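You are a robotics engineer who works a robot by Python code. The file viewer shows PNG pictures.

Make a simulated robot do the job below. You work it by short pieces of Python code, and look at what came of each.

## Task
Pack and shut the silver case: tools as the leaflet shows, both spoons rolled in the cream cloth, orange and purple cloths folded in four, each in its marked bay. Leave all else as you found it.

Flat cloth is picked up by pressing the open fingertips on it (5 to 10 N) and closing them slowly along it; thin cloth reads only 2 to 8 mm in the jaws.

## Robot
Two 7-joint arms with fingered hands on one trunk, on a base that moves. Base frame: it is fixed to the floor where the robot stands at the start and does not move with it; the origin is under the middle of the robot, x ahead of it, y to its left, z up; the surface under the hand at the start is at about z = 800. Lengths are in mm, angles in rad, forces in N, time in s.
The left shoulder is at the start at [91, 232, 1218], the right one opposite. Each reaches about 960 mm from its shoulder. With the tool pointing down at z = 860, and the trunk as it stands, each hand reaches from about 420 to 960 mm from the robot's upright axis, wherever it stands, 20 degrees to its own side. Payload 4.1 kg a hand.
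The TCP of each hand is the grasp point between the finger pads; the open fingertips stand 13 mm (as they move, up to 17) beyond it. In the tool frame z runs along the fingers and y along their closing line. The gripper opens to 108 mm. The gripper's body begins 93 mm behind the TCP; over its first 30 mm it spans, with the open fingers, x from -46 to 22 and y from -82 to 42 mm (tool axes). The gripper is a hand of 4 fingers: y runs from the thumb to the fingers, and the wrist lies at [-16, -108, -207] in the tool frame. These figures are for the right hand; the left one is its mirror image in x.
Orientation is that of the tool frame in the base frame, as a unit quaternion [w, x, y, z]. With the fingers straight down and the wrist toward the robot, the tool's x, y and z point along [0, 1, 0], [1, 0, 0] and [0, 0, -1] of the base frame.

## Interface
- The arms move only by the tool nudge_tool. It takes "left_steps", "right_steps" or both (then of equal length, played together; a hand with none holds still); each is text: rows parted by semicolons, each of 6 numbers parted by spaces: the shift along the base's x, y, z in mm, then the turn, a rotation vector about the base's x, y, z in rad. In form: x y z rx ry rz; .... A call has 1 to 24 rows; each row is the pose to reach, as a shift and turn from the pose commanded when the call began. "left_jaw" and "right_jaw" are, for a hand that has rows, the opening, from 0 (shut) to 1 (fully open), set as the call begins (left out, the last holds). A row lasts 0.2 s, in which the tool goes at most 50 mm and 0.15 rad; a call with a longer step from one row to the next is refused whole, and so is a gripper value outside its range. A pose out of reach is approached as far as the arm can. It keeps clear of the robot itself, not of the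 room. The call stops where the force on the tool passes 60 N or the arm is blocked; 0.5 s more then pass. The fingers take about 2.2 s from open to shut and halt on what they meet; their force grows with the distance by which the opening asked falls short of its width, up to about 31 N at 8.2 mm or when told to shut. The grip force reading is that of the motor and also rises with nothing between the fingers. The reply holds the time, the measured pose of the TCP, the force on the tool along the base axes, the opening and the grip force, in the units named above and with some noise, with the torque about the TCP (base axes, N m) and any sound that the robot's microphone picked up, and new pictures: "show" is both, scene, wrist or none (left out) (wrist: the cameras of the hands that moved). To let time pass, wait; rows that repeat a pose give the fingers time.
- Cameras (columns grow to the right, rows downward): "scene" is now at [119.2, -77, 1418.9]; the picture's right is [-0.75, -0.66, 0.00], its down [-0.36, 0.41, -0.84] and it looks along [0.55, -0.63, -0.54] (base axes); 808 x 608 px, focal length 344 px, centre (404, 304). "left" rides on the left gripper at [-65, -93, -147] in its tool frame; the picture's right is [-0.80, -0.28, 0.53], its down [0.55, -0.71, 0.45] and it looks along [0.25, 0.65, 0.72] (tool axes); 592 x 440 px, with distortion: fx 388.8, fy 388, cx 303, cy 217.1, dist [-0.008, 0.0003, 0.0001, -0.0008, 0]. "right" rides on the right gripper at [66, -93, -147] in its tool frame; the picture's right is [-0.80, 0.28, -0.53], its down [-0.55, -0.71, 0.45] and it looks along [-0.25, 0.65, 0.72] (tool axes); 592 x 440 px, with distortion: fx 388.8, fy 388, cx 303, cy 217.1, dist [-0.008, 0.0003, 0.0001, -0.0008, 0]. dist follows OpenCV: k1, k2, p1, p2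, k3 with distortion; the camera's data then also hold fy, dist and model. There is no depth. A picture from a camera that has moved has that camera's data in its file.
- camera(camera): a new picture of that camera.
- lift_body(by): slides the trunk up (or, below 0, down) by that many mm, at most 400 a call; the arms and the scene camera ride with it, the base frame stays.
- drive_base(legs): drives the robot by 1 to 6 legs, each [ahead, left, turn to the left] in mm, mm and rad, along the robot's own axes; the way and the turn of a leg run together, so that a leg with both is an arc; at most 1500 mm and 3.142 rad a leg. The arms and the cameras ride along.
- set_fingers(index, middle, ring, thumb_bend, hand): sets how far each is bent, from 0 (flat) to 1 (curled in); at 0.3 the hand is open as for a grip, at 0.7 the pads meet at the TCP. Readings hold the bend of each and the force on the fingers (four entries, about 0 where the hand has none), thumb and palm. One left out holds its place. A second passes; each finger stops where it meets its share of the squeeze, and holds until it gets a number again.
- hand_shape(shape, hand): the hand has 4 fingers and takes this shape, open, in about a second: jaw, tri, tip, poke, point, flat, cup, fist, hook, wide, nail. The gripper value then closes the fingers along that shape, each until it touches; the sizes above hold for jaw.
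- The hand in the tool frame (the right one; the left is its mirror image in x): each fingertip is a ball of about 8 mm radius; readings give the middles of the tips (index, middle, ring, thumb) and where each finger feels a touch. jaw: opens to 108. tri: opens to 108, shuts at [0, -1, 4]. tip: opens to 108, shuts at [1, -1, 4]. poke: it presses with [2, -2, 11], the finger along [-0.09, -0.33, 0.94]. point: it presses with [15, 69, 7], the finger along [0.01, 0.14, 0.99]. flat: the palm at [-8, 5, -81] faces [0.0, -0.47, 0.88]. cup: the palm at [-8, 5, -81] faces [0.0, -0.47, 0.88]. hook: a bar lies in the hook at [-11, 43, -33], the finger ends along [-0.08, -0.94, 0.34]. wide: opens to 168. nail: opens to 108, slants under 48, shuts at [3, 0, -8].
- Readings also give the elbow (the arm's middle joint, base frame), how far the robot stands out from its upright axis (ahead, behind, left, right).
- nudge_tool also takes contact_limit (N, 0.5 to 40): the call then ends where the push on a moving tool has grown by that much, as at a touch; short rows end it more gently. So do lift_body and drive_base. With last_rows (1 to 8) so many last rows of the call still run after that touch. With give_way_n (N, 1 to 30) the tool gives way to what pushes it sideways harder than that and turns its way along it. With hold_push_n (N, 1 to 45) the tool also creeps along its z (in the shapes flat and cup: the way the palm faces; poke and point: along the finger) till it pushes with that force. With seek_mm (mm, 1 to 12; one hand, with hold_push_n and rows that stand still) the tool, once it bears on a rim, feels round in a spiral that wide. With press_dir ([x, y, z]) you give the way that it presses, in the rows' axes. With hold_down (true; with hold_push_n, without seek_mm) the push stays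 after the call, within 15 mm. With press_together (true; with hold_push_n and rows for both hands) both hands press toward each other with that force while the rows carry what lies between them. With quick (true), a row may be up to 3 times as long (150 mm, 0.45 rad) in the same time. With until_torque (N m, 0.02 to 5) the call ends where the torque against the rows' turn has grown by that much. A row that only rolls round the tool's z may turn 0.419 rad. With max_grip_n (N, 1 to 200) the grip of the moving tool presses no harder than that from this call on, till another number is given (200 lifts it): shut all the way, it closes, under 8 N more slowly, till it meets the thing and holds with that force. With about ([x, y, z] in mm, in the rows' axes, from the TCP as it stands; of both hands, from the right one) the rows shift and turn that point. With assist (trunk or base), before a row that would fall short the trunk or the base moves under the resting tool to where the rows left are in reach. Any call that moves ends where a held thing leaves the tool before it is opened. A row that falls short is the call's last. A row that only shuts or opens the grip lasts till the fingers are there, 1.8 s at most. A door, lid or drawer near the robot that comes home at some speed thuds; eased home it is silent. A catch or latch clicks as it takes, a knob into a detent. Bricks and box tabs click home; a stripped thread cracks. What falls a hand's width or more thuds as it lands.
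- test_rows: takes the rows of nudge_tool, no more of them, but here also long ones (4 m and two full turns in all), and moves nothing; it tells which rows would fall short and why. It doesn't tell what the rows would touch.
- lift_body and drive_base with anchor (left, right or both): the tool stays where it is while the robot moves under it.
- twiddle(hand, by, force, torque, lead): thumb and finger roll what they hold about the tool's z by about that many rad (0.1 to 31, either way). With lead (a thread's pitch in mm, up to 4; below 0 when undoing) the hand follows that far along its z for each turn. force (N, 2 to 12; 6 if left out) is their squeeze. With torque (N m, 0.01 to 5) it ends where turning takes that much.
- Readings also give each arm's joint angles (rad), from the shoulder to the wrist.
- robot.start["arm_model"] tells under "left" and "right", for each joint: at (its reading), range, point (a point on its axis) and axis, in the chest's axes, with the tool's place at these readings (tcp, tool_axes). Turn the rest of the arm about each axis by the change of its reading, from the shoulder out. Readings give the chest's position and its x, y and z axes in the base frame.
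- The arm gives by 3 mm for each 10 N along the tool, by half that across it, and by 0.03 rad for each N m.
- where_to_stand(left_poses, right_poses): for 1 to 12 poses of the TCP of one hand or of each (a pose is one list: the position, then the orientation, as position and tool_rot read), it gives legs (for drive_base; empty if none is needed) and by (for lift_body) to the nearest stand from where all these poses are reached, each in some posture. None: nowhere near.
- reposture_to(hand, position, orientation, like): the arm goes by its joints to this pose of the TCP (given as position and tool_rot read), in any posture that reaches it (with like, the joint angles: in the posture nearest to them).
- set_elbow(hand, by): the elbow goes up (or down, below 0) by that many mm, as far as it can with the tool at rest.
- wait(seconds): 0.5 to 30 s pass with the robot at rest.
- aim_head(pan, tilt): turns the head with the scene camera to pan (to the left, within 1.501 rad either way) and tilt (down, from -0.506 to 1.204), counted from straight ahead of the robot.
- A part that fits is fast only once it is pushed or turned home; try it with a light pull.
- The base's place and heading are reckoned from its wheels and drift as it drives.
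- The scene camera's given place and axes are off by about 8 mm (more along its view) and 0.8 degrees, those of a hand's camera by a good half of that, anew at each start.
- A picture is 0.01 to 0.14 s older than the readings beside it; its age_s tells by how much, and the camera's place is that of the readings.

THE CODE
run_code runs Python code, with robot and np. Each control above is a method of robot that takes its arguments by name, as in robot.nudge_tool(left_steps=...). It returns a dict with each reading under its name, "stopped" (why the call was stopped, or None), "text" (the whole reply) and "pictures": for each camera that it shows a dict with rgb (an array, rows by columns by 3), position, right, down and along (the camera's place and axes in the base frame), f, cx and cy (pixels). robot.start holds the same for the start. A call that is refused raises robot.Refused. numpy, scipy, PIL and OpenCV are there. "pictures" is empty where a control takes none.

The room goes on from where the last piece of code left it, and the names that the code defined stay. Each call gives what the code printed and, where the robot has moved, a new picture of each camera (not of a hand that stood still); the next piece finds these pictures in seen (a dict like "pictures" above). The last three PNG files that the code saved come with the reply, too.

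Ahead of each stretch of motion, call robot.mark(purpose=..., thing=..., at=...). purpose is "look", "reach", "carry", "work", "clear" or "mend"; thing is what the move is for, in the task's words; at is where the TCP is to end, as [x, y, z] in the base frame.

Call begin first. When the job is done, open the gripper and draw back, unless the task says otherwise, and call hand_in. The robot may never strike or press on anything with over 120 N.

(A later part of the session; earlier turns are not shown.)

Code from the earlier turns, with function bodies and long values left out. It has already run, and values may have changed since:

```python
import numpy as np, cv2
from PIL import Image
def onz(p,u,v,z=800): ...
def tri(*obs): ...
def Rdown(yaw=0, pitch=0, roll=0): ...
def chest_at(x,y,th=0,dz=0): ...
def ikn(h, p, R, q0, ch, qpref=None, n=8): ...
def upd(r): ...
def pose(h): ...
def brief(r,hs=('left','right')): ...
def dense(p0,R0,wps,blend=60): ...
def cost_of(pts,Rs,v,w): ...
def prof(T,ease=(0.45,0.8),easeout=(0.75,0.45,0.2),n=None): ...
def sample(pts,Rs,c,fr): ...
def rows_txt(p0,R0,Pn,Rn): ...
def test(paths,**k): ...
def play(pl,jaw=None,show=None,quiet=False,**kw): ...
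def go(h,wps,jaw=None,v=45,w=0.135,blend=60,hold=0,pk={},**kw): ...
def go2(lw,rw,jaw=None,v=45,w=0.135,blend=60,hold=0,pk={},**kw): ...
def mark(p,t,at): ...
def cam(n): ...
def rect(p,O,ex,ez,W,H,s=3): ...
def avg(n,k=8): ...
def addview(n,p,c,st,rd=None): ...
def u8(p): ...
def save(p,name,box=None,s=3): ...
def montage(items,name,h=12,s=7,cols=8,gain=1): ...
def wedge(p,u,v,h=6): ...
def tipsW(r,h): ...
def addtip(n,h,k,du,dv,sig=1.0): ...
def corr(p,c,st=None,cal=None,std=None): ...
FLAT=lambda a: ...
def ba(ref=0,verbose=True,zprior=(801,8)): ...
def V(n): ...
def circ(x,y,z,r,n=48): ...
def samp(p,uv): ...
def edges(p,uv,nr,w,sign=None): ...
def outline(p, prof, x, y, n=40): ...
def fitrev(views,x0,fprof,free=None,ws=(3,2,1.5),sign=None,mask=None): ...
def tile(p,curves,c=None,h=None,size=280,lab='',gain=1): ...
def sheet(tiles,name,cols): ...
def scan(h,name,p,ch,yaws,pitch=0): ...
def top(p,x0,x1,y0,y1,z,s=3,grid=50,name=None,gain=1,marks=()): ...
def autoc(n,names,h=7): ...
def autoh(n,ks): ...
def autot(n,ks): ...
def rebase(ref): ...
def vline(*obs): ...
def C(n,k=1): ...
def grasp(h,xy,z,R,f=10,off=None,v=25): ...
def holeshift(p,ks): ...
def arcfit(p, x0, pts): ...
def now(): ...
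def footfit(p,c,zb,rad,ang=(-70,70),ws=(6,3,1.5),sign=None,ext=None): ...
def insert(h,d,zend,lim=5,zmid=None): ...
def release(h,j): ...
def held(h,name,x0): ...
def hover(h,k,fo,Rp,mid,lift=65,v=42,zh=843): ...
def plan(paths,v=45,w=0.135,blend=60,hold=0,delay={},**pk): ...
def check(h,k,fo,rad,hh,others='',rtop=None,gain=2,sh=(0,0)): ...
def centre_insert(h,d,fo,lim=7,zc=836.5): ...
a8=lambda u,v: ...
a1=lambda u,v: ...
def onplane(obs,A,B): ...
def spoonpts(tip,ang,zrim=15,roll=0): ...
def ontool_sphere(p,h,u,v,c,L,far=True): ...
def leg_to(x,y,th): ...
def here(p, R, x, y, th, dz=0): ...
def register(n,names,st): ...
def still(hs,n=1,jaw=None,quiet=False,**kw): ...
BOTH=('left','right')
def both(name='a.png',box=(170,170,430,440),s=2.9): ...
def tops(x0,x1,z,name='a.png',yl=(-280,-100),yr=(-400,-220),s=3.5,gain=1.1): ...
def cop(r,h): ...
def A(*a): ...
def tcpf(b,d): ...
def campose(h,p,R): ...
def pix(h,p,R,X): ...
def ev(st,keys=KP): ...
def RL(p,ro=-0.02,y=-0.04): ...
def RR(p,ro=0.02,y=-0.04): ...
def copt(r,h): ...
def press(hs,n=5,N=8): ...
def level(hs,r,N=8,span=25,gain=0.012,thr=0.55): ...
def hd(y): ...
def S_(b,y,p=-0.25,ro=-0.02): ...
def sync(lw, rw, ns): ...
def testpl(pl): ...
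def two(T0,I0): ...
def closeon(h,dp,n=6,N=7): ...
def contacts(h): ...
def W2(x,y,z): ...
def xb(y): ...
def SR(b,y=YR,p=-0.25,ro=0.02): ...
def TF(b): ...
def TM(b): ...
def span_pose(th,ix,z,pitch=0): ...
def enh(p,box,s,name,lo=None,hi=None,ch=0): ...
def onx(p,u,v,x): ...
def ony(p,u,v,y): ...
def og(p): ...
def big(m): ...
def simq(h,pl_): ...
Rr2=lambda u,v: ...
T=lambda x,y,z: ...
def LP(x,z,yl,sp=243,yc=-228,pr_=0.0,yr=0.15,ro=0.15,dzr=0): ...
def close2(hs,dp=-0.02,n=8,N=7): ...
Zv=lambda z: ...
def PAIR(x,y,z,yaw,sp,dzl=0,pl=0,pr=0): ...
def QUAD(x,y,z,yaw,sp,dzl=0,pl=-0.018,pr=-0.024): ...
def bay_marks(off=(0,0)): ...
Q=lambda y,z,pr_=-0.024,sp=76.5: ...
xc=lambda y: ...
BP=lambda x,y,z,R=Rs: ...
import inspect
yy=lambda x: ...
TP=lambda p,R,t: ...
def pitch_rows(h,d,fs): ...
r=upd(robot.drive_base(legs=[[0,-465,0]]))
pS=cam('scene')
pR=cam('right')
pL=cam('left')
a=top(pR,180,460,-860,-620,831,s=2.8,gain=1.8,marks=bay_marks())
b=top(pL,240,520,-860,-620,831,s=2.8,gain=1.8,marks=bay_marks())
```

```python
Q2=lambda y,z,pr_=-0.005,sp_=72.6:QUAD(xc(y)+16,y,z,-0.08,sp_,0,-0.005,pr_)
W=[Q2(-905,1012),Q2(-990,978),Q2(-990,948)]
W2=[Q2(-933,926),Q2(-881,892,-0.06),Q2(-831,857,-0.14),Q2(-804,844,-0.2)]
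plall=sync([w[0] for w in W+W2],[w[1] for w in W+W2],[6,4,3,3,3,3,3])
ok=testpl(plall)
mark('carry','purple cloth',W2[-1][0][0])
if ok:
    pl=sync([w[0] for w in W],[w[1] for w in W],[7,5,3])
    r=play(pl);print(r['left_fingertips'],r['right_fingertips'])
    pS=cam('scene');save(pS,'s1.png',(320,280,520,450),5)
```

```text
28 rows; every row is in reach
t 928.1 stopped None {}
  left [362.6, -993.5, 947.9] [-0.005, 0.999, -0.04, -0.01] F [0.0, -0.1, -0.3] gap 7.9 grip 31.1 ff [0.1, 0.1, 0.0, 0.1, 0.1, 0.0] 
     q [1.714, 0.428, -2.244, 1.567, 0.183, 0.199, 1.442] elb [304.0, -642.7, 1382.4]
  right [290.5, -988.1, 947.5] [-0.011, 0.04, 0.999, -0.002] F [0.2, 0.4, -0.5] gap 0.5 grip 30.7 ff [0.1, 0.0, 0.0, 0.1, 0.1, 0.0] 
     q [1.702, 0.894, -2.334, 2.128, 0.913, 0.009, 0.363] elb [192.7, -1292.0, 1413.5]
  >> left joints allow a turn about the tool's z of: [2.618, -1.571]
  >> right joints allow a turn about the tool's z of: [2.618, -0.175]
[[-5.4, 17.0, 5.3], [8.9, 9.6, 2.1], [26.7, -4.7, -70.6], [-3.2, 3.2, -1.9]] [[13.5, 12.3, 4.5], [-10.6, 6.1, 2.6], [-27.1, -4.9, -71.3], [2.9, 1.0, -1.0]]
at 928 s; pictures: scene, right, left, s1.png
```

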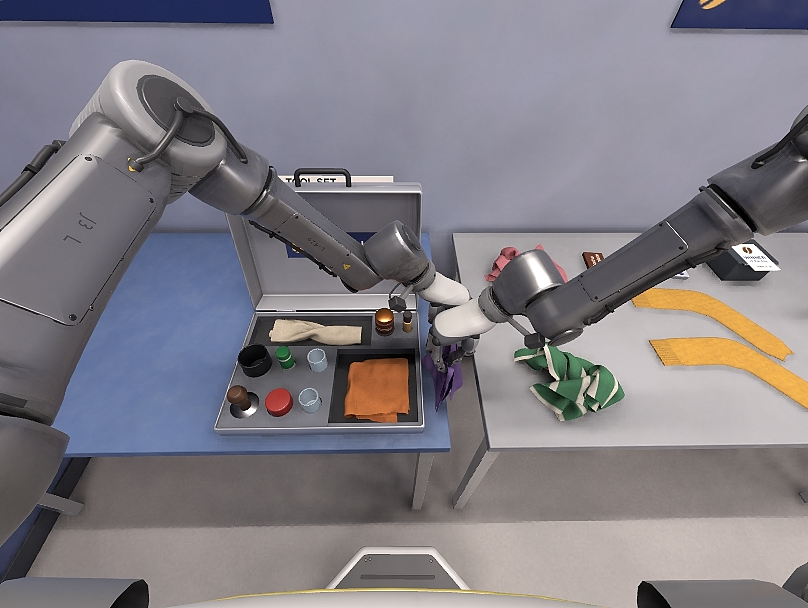

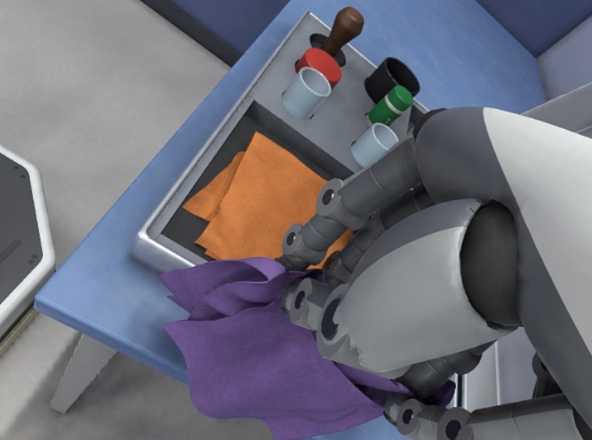

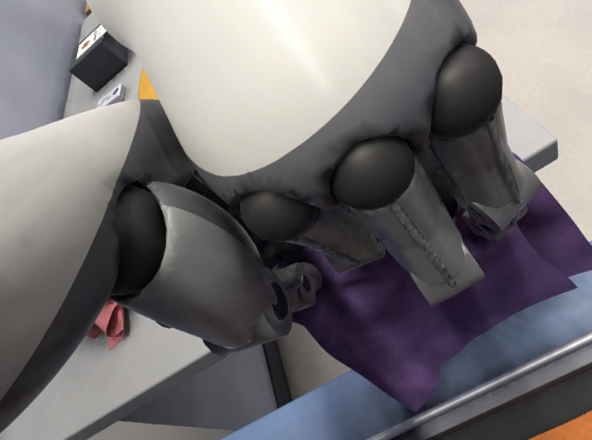

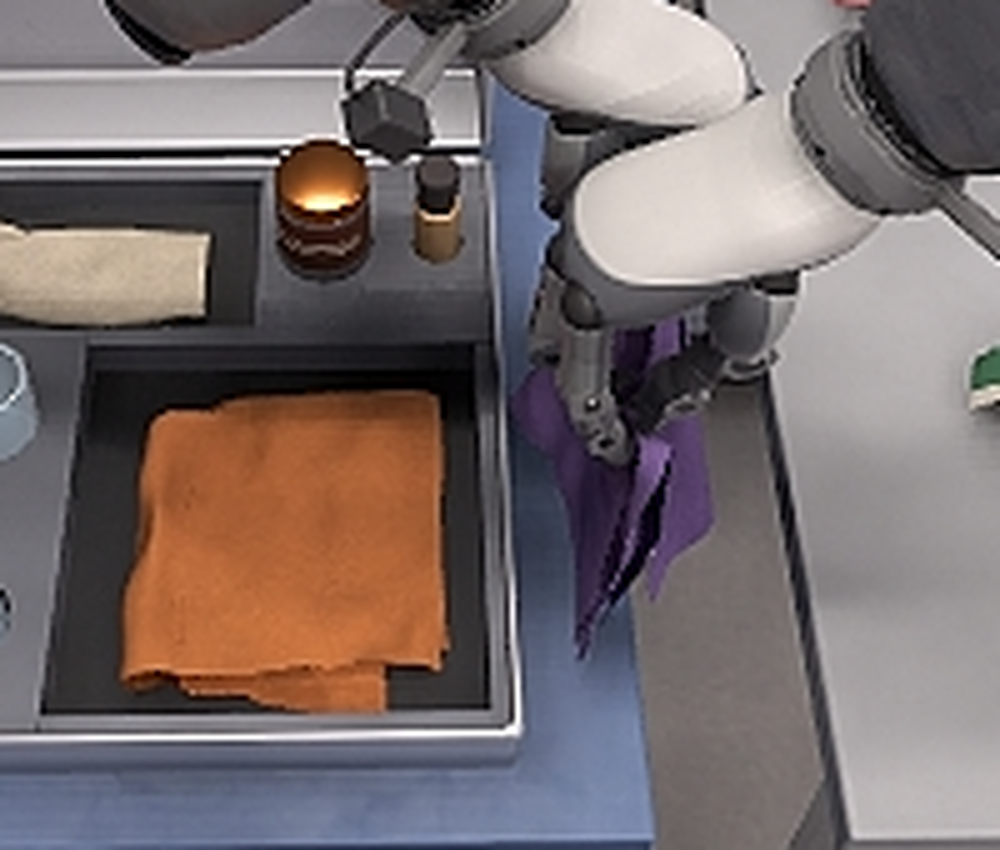

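```python
W2=[Q2(-965,930),Q2(-930,917),Q2(-881,890,-0.06),Q2(-831,857,-0.14),Q2(-806,844,-0.2)]
pl=sync([w[0] for w in W2],[w[1] for w in W2],[2,2,3,4,3])
if testpl(pl):
    r=play(pl);print(r['left_fingertips'],r['right_fingertips'])
    pS=cam('scene');save(pS,'s1.png',(290,290,460,450),6);pR=cam('right')
```

```text
17 rows; every row is in reach
t 933.1 stopped None {}
  left [375.6, -807.7, 842.6] [-0.003, 0.999, -0.04, -0.01] F [-0.1, 0.5, 0.1] gap 7.9 grip 30.8 ff [0.0, 0.0, 0.1, 0.0, 0.1, 0.0] 
     q [1.398, 0.731, -2.225, 1.559, 0.038, 0.267, 1.154] elb [286.6, -496.8, 1296.4]
  right [302.7, -802.4, 846.9] [-0.015, 0.037, 0.995, -0.096] F [-0.1, -0.2, -1.4] gap 0.4 grip 30.7 ff [0.1, 0.0, 0.0, 0.1, 0.1, 0.0] 
     q [1.532, 0.342, -2.105, 1.766, 1.037, -0.332, 0.503] elb [263.0, -1119.7, 1304.1]
  >> left joints allow a turn about the tool's z of: [2.793, -1.396]
  >> right joints allow a turn about the tool's z of: [2.793, 0.0]
[[-5.4, 17.0, 5.3], [8.9, 9.6, 2.1], [26.7, -4.7, -70.6], [-3.2, 3.2, -1.9]] [[11.4, 12.1, 6.6], [-10.6, 6.1, 2.6], [-27.1, -4.9, -71.3], [2.9, 1.0, -1.0]]
at 933 s; pictures: scene, right, left, s1.png
```

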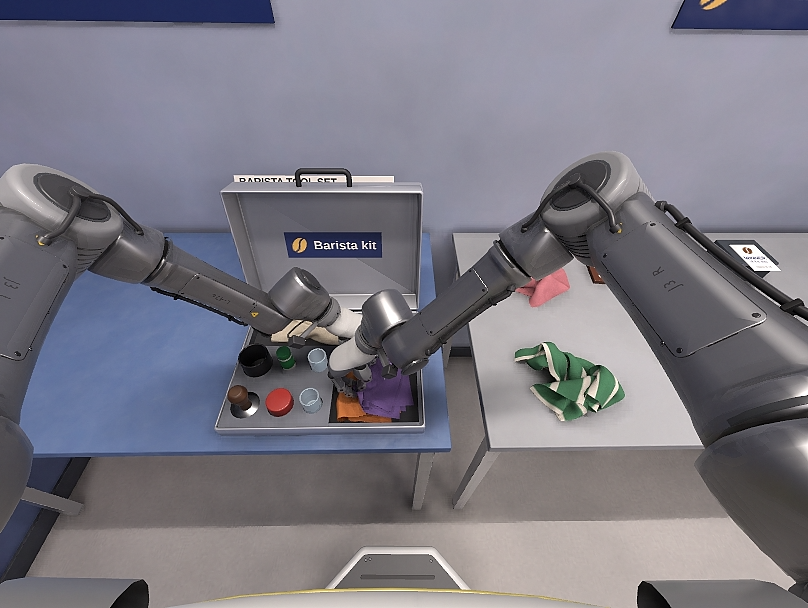

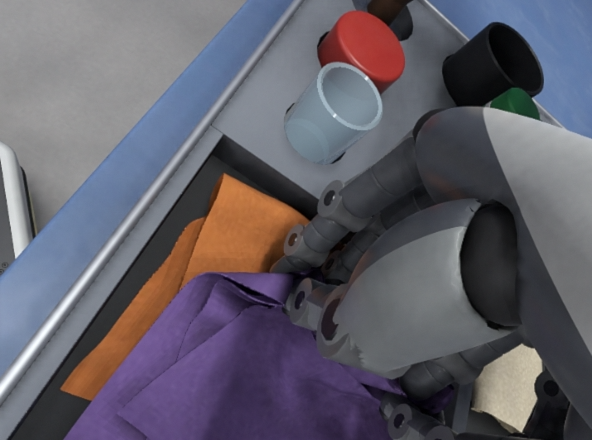

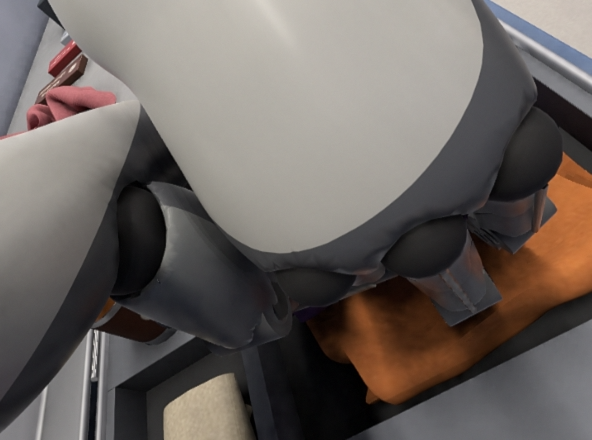

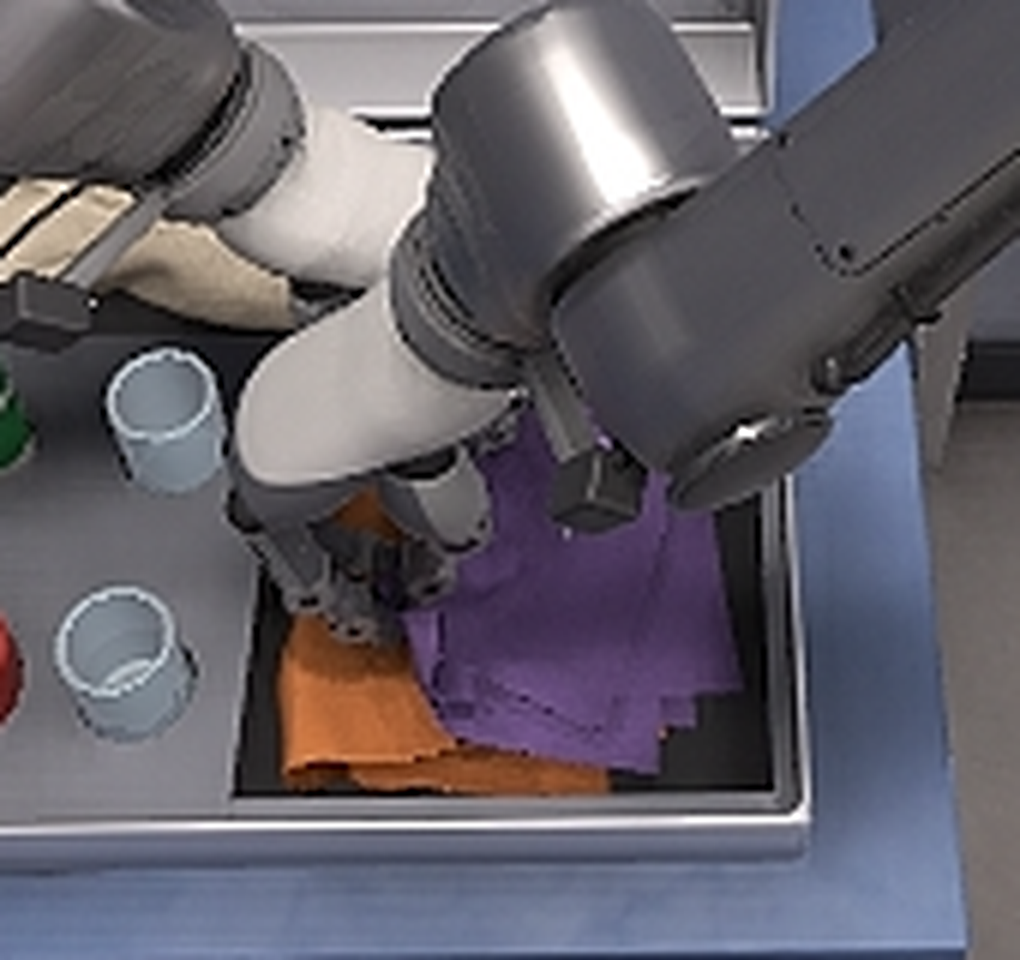

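```python
pL=cam('left')
a=top(pS,200,440,-950,-710,822,s=3.2,gain=1.4,marks=bay_marks((0,10)));b=top(pR,200,440,-960,-720,822,s=3.2,gain=1.4,marks=bay_marks((-4,-3)))
Image.fromarray(np.hstack([a,b])).save('t.png')
save(pR,'s2.png',(40,220,400,440),4)
print(np.round(contacts('left'),1),np.round(contacts('right'),1))
```

```text
[[ 368.8 -824.2  837.3]
 [ 383.7 -818.   840.3]
 [ 372.2 -810.6  844.5]] [[ 291.9 -790.9  838.4]
 [ 313.6 -797.7  842.9]
 [ 299.9 -801.   847.8]]
at 933 s; pictures: t.png, s2.png
```

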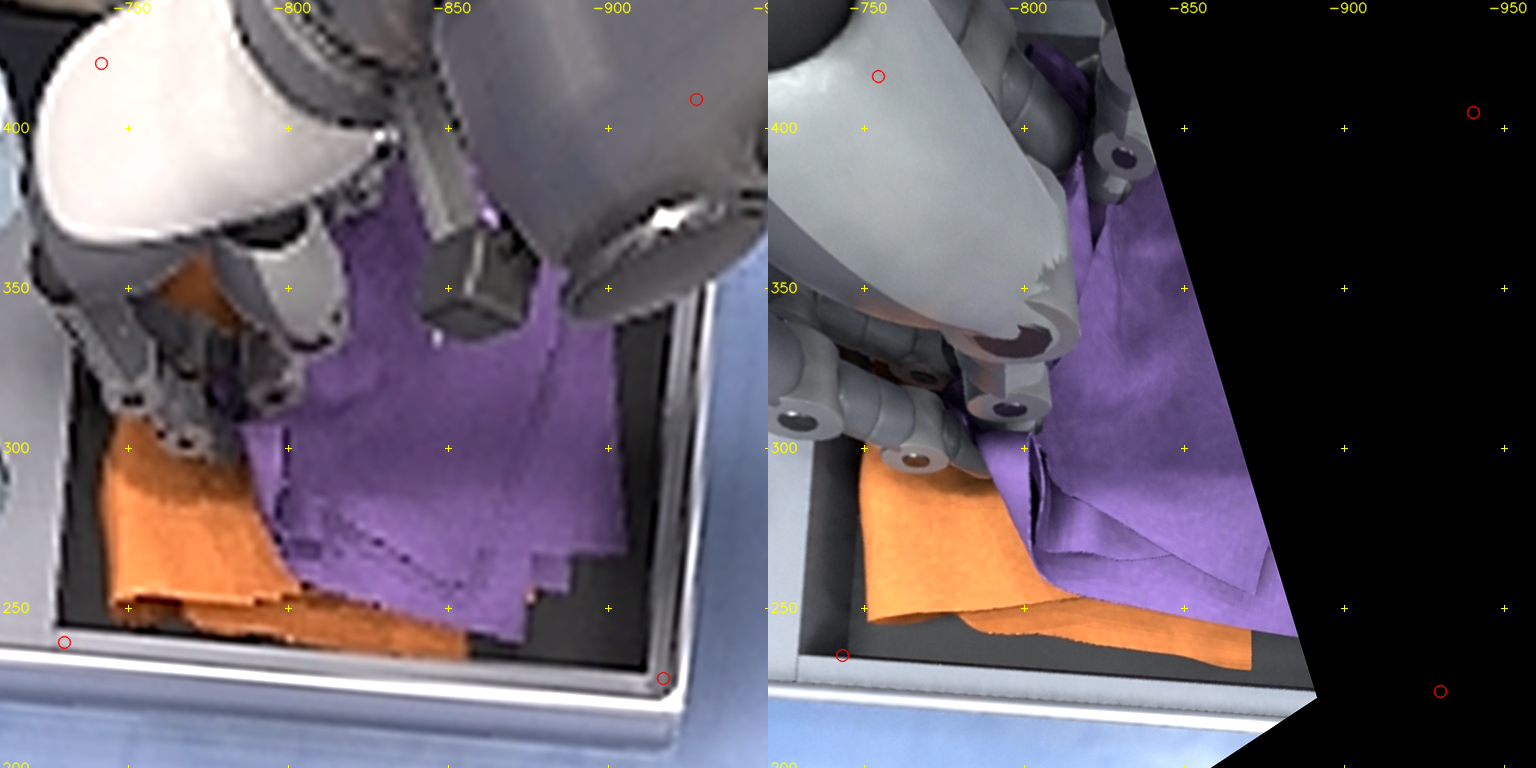

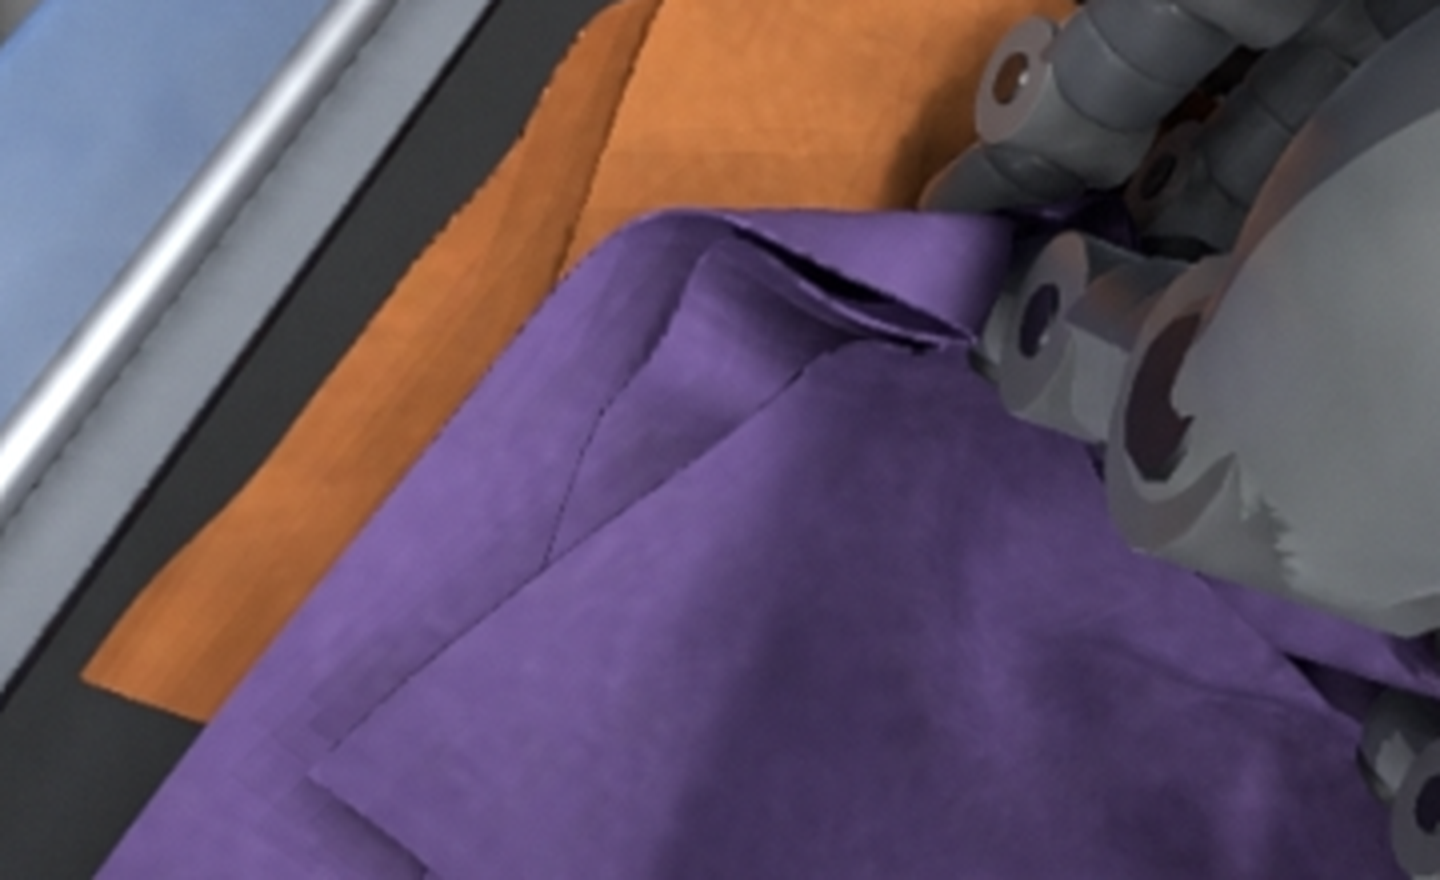

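```python
mark('clear','purple cloth',(300,-900,960))
still(BOTH,3,jaw=0.2,quiet=True)
pl_,pr_=pose('left'),pose('right')
lw=[(pl_[0]+A(1,9,3),pl_[1]),(pl_[0]+A(2,18,24),pl_[1]),(pl_[0]+A(4,30,70),pl_[1]),(A(385,-720,965),Rdown(-1.55,0,-0.02))]
rw=[(pr_[0]+A(-2,13,-1),pr_[1]),(pr_[0]+A(-4,26,6),pr_[1]),(pr_[0]+A(-10,24,60),Rdown(1.49,-0.12,0.02)),(A(292,-870,950),Rdown(1.4,0,0.02))]
pl=sync(lw,rw,[2,2,3,4])
if testpl(pl):
    r=play(pl)
    pS=cam('scene');pR=cam('right');pL=cam('left')
    a=top(pS,200,440,-950,-710,825,s=2.4,gain=1.4,marks=bay_marks((0,10)));b=top(pR,200,440,-960,-720,825,s=2.4,gain=1.4,marks=bay_marks((-4,-3)));c=top(pL,200,440,-960,-720,825,s=2.4,gain=1.4,marks=bay_marks((-4,-3)))
    Image.fromarray(np.hstack([a,b,c])).save('t.png')
```

```text
14 rows; every row is in reach
t 938.6 stopped None {}
  left [385.0, -721.8, 965.6] [0.002, 1.0, 0.01, -0.01] F [0.1, -0.1, 0.7] gap 22.6 grip 0.1 ff [0.0, 0.0, 0.0, 0.1, 0.0, 0.0] 
     q [1.637, 1.031, -2.334, 1.785, 0.005, 0.344, 1.236] elb [244.1, -421.5, 1406.5]
  right [291.5, -868.6, 947.0] [-0.011, 0.087, 0.996, -0.002] F [0.2, 0.2, -0.2] gap 20.5 grip 0.0 ff [0.0, 0.0, 0.1, 0.1, 0.0, 0.1] 
     q [1.487, 0.749, -1.96, 2.105, 0.812, -0.351, 0.606] elb [225.1, -1261.9, 1335.5]
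  >> left joints allow a turn about the tool's z of: [6.283, -2.793]
  >> right joints allow a turn about the tool's z of: [2.443, -2.967]
at 939 s; pictures: scene, right, left, t.png
```

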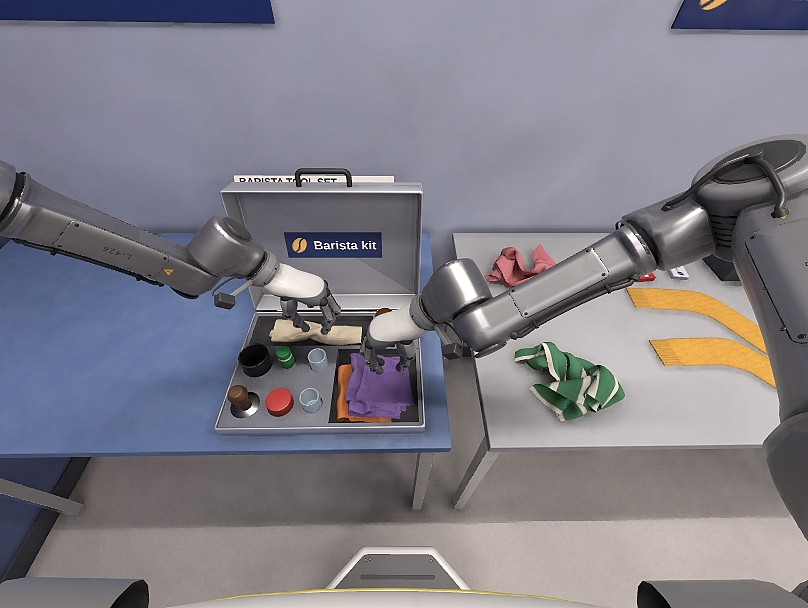

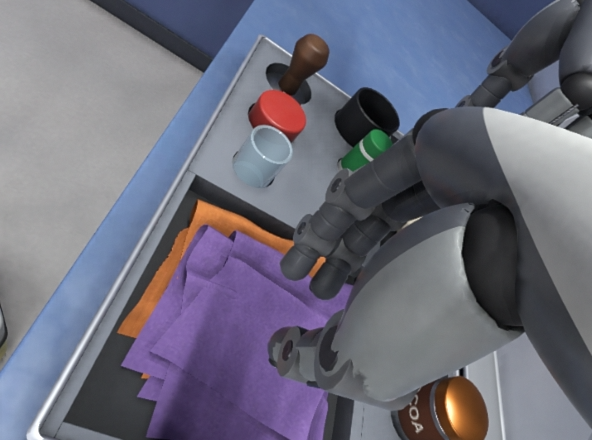

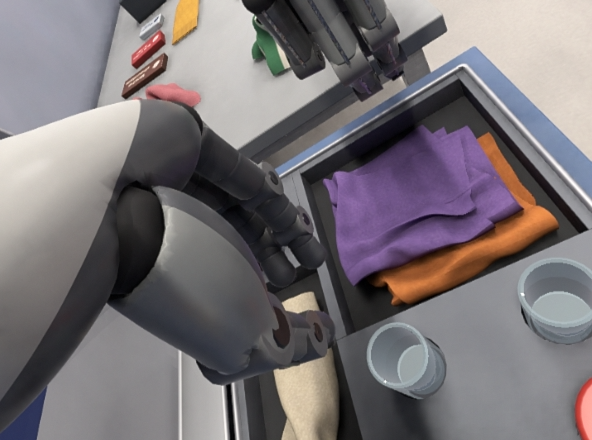

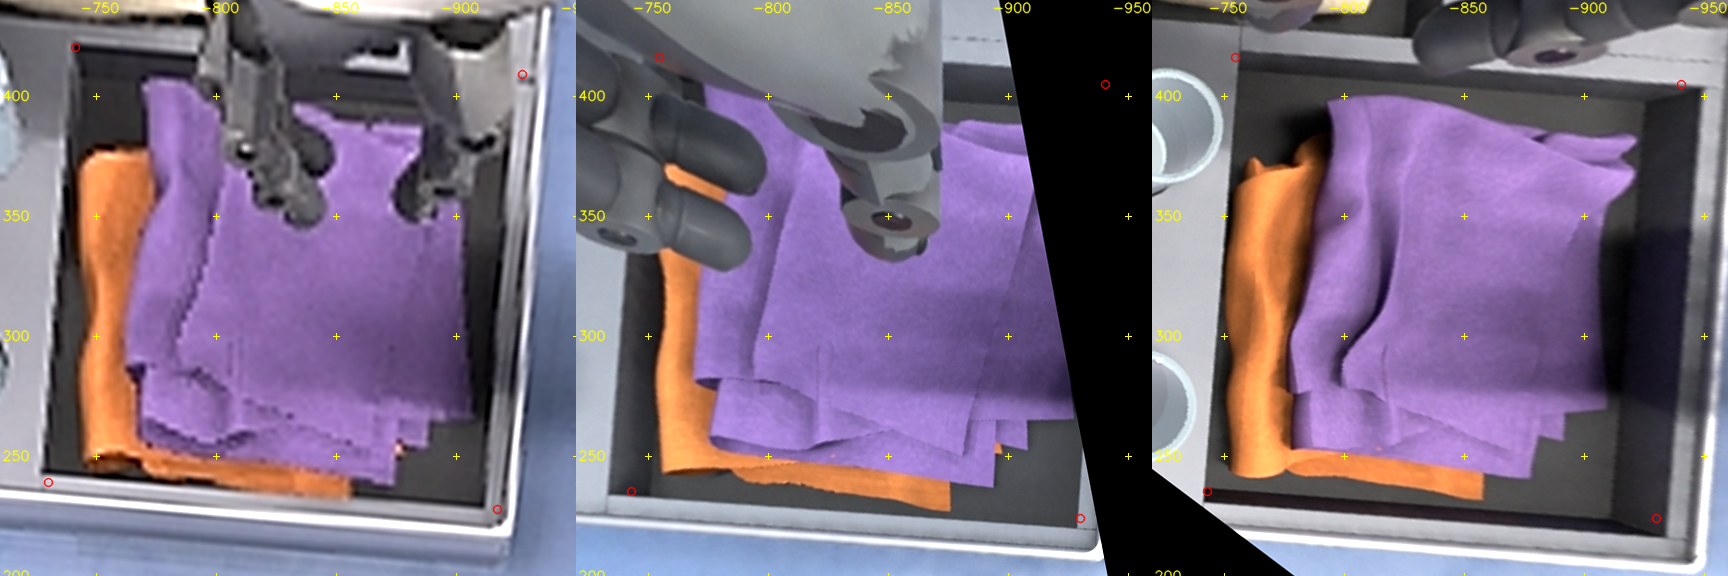

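```python
save(pL,'s1.png',(300,100,580,320),5)
save(pR,'s2.png',(100,180,380,440),4.5)
print('near fold top',tri((pR,206,225),(pL,523,209)))
print('step',tri((pR,235,232),(pL,497,222)))
```

```text
near fold top (array([ 255.25, -776.96,  827.23]), [1.6, 1.6])
step (array([ 277.15, -775.55,  833.09]), [2.6, 2.6])
at 939 s; pictures: s1.png, s2.png
```

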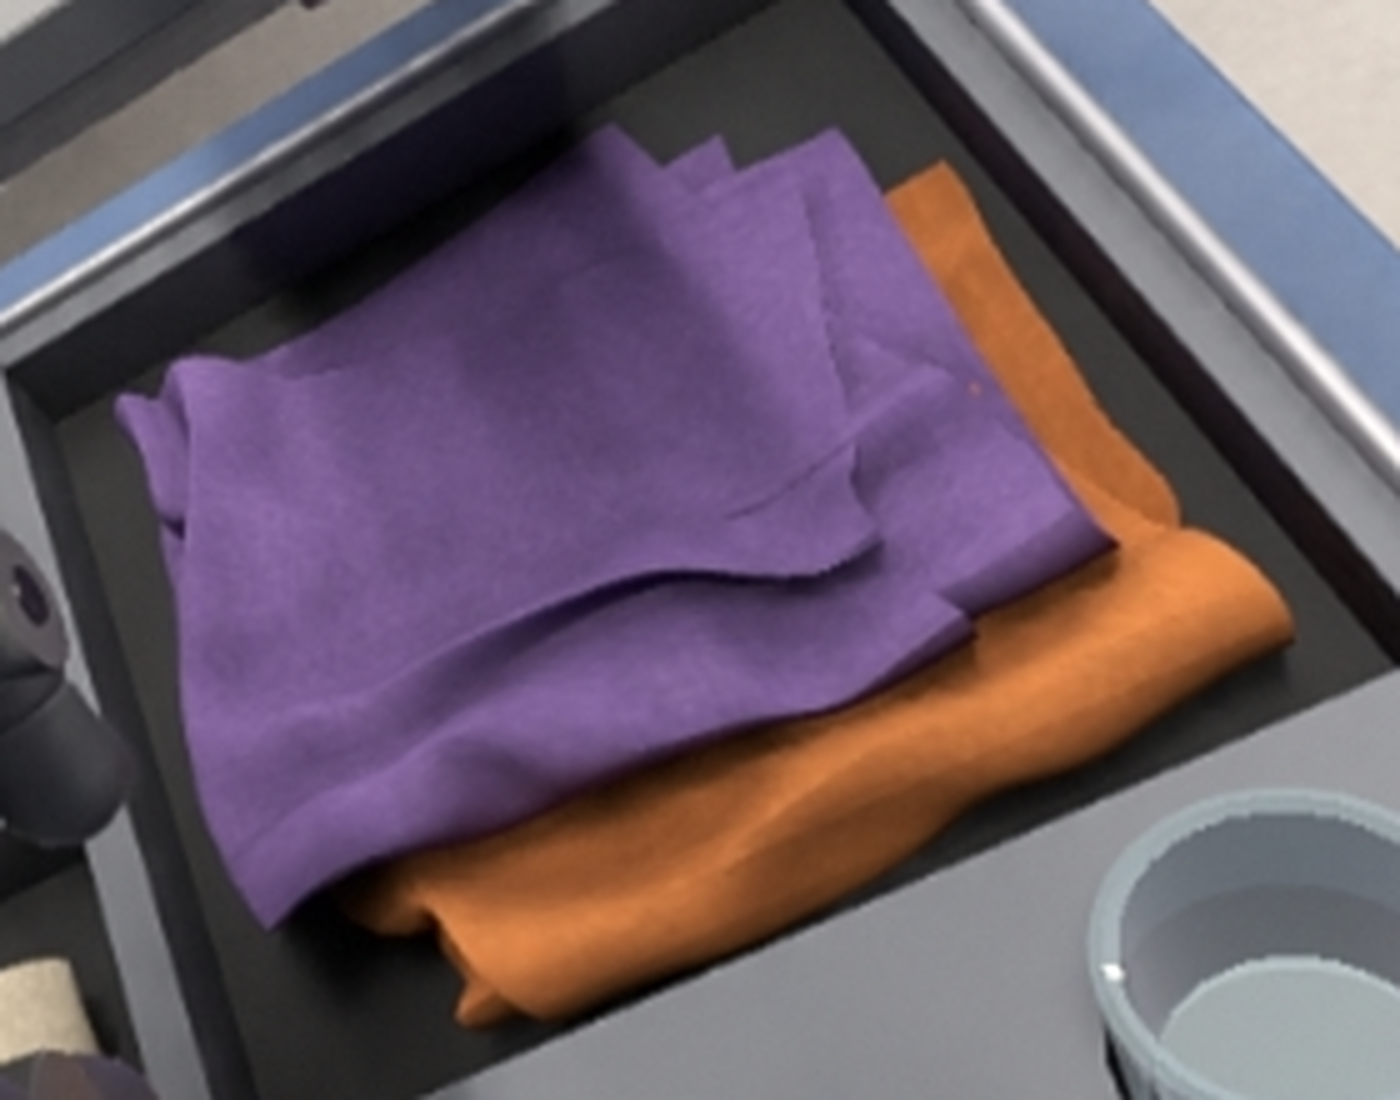

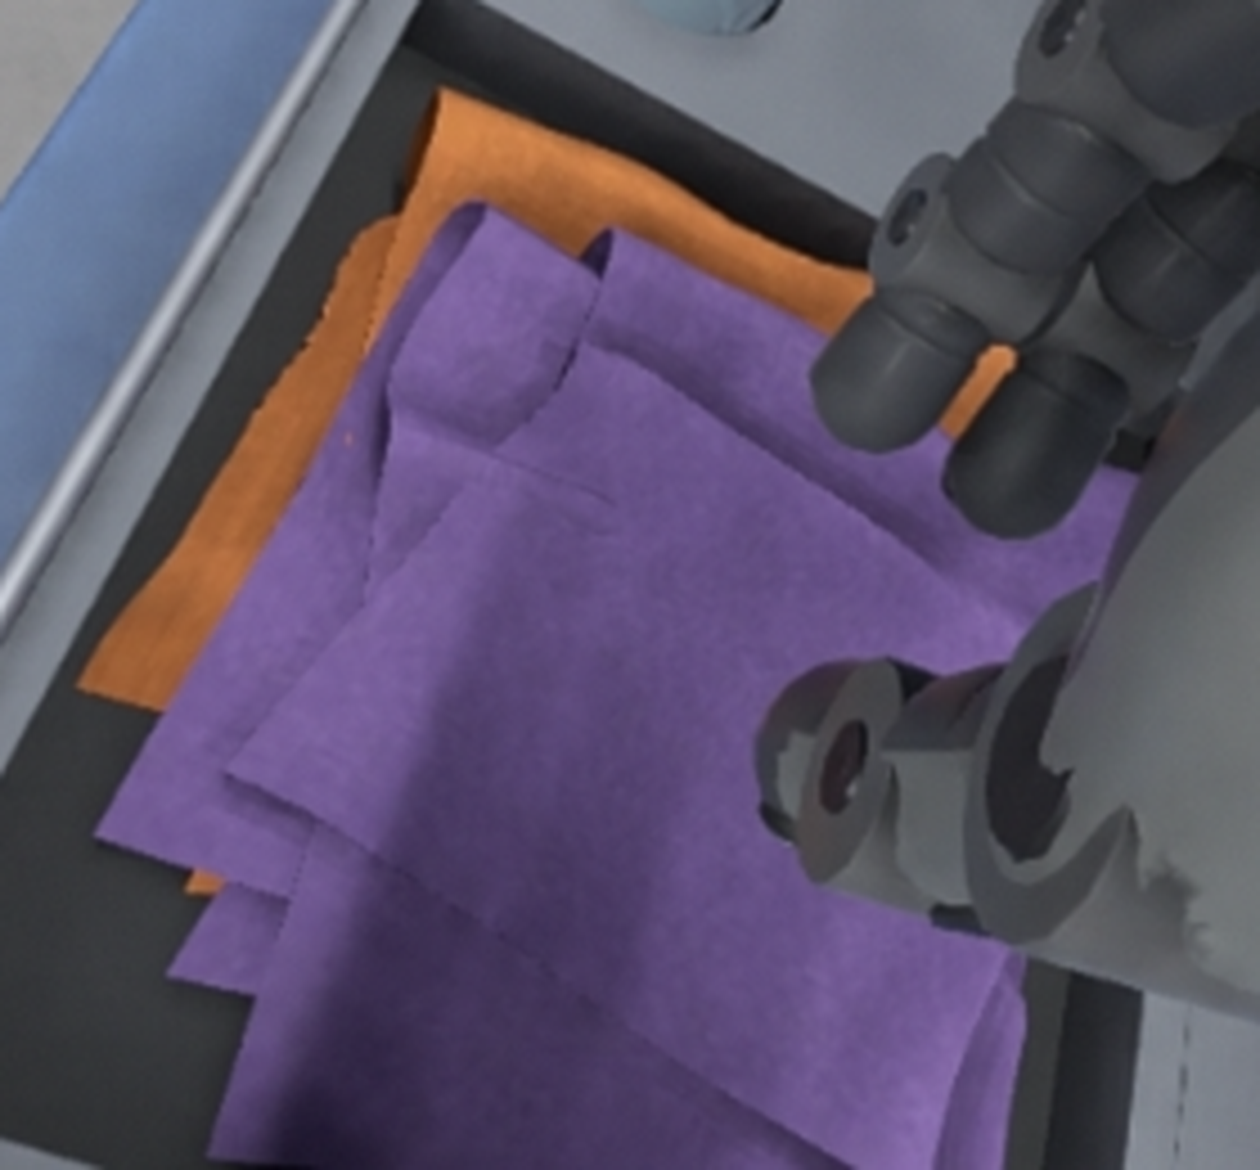

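```python
print('pleat near end',tri((pL,464,215.4),(pR,231,257)))
print('C',tri((pL,300+800/5,100+178/5),(pR,100+226/4.5,180+772/4.5)))
print('B',tri((pL,300+835/5,100+127/5),(pR,100+95/4.5,180+835/4.5)))
print('A',tri((pL,300+722/5,100+136/5),(pR,100+168/4.5,180+976/4.5)))
print('D',tri((pL,300+611/5,100+125/5),(pR,100+210/4.5,180+1155/4.5)))
print('orange corner',tri((pL,300+944/5,100+160/5),(pR,100+78/4.5,180+686/4.5)))
a=top(pR,240,420,-900,-740,832,s=4.5,grid=20,gain=1.5);b=top(pL,240,420,-900,-740,832,s=4.5,grid=20,gain=1.5)
Image.fromarray(np.hstack([a,b])).save('t.png')
```

```text
pleat near end (array([ 287.06, -796.18,  826.4 ]), [3.0, 3.0])
C (array([ 250.71, -878.48,  816.3 ]), [1.6, 1.6])
B (array([ 237.84, -890.21,  809.17]), [1.2, 1.2])
A (array([ 254.28, -905.19,  808.12]), [1.7, 1.7])
D (array([ 268.59, -925.39,  807.12]), [1.4, 1.4])
orange corner (array([ 227.64, -870.76,  807.42]), [1.1, 1.1])
at 939 s; pictures: t.png
```

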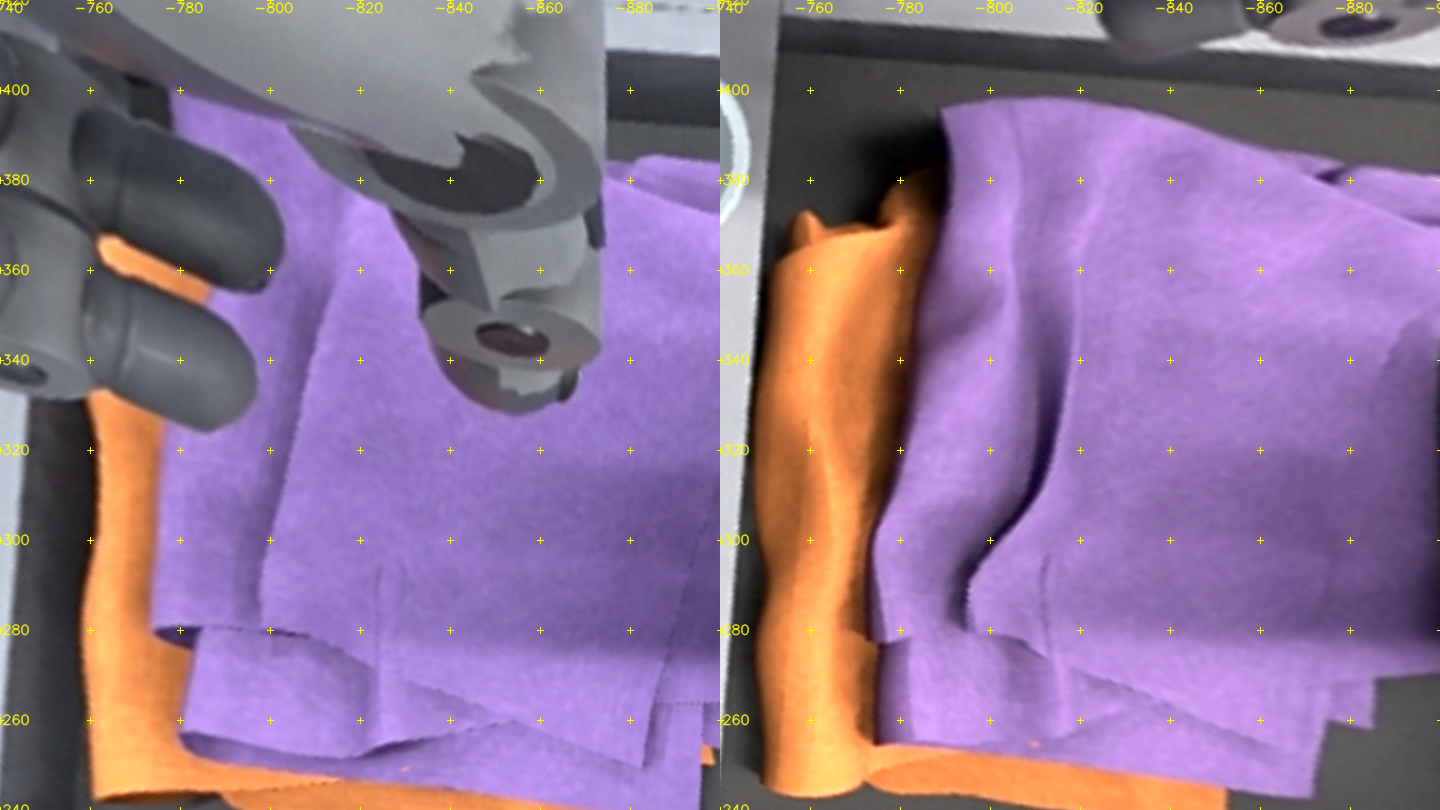

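```python
mark('reach','purple cloth',(297,-810,832))
R_=Rdown(1.49,0.006,0.02)
pl=sync(None,[(A(297,-813,875),R_),(A(297,-810.5,850),R_),(A(297,-810.5,833),R_)],[3,2,2])
if testpl(pl):
    r=play(pl,jaw={'right':0.33})
    mark('work','purple cloth',(296,-821,828))
    r=press(('right',),3,3.5)
    print(np.round(contacts('right'),1),r['right_finger_gap'])
    pR=cam('right');save(pR,'s2.png',(100,180,380,440),4)
```

```text
10 rows; every row is in reach
t 940.8 stopped None {}
  right [297.0, -810.3, 833.6] [-0.007, 0.042, 0.999, 0.004] F [0.3, 1.2, -0.7] gap 36.1 grip 0.1 ff [0.0, 0.0, 0.1, 0.0, 0.0, 0.0] 
     q [1.311, 0.49, -1.981, 1.787, 0.778, -0.271, 0.496] elb [238.6, -1195.1, 1238.1]
  >> right joints allow a turn about the tool's z of: [2.269, -1.396]
right [297.9, -812.1, 829.6] [19.5 15.7  0.6] [[9.7, 25.0, 4.6], [-9.3, 24.7, 3.7], [-26.1, -7.7, -60.0], [-2.6, -26.2, 3.0]]
[[ 290.3 -786.3  825.3]
 [ 309.2 -788.2  826. ]
 [ 298.2 -838.4  826.4]] 36.1
at 942 s; pictures: scene, right, s2.png
```

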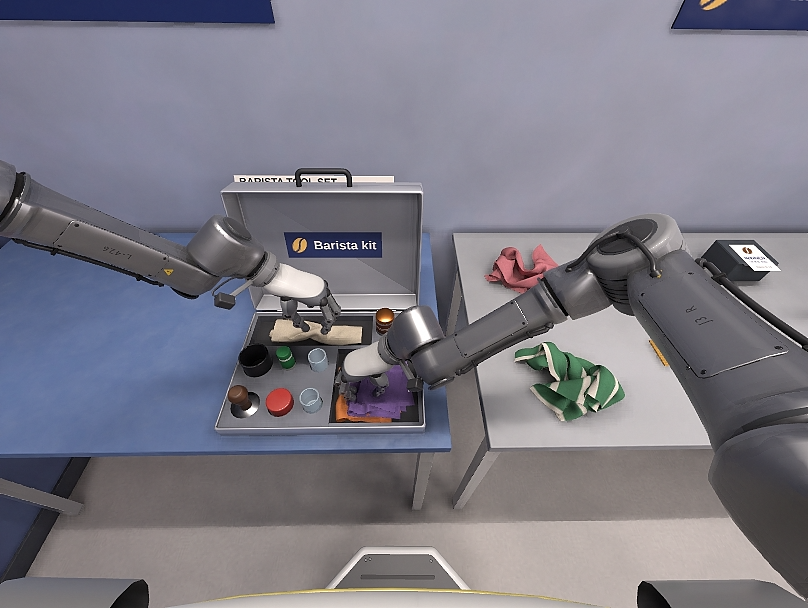

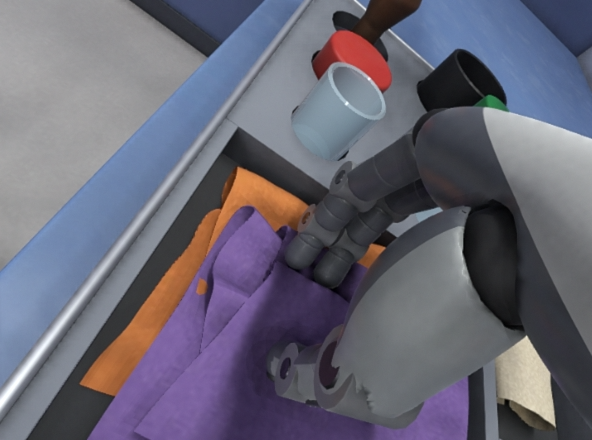

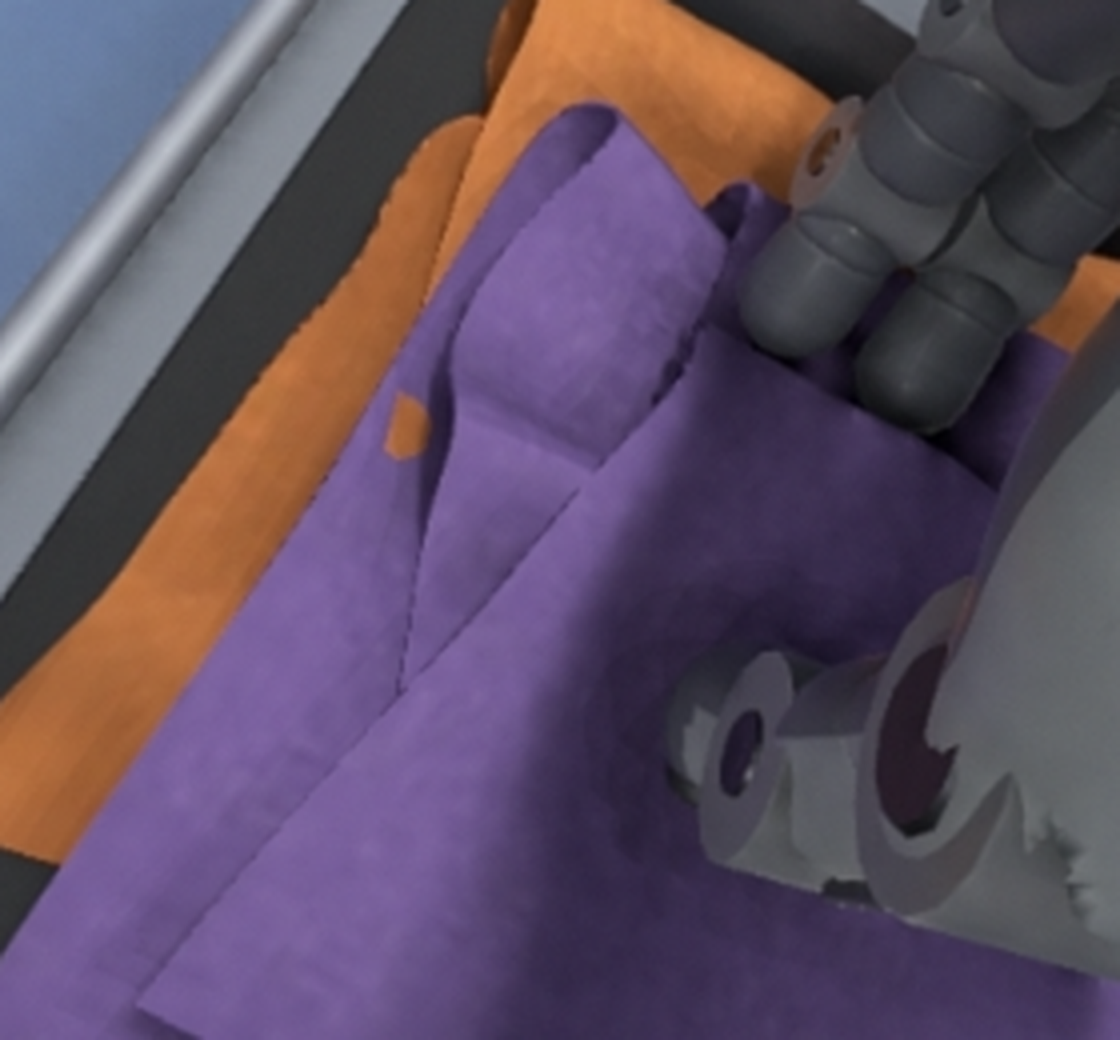

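```python
r=press(('right',),2,3)
r=upd(robot.nudge_tool(right_steps='; '.join('%.1f %.1f 0 0 0 0'%(-0.8*f,-10*f) for f in [0.5,0.9,1,1]),right_jaw=0.52,hold_push_n=2.5))
brief(r,('right',));print(np.round(contacts('right'),1),np.round(copt(r,'right')[:3],1))
pR=cam('right');pL=cam('left');pS=cam('scene');save(pR,'s2.png',(60,180,380,440),3.5);save(pL,'s1.png',(300,100,580,320),4)
```

```text
right [297.1, -811.2, 827.6] [131.3 -18.3   0.3] [[9.7, 25.0, 4.6], [-9.3, 24.7, 3.7], [-26.1, -7.7, -60.0], [-2.6, -26.2, 3.0]]
t 943.8 stopped None {}
  right [296.2, -820.9, 824.9] [-0.007, 0.042, 0.999, 0.004] F [-0.4, 0.4, 1.5] gap 55.2 grip 0.0 ff [0.0, 0.0, 0.0, 0.1, 0.0, 0.0] 
     q [1.292, 0.506, -1.986, 1.782, 0.766, -0.258, 0.482] elb [233.6, -1201.2, 1232.6]
  >> right joints allow a turn about the tool's z of: [2.269, -1.396]
[[ 290.  -784.   820.8]
 [ 307.8 -785.8  821.2]
 [ 295.7 -857.5  821.2]] [49.6  7.7  1.5]
at 944 s; pictures: scene, right, s2.png, s1.png
```

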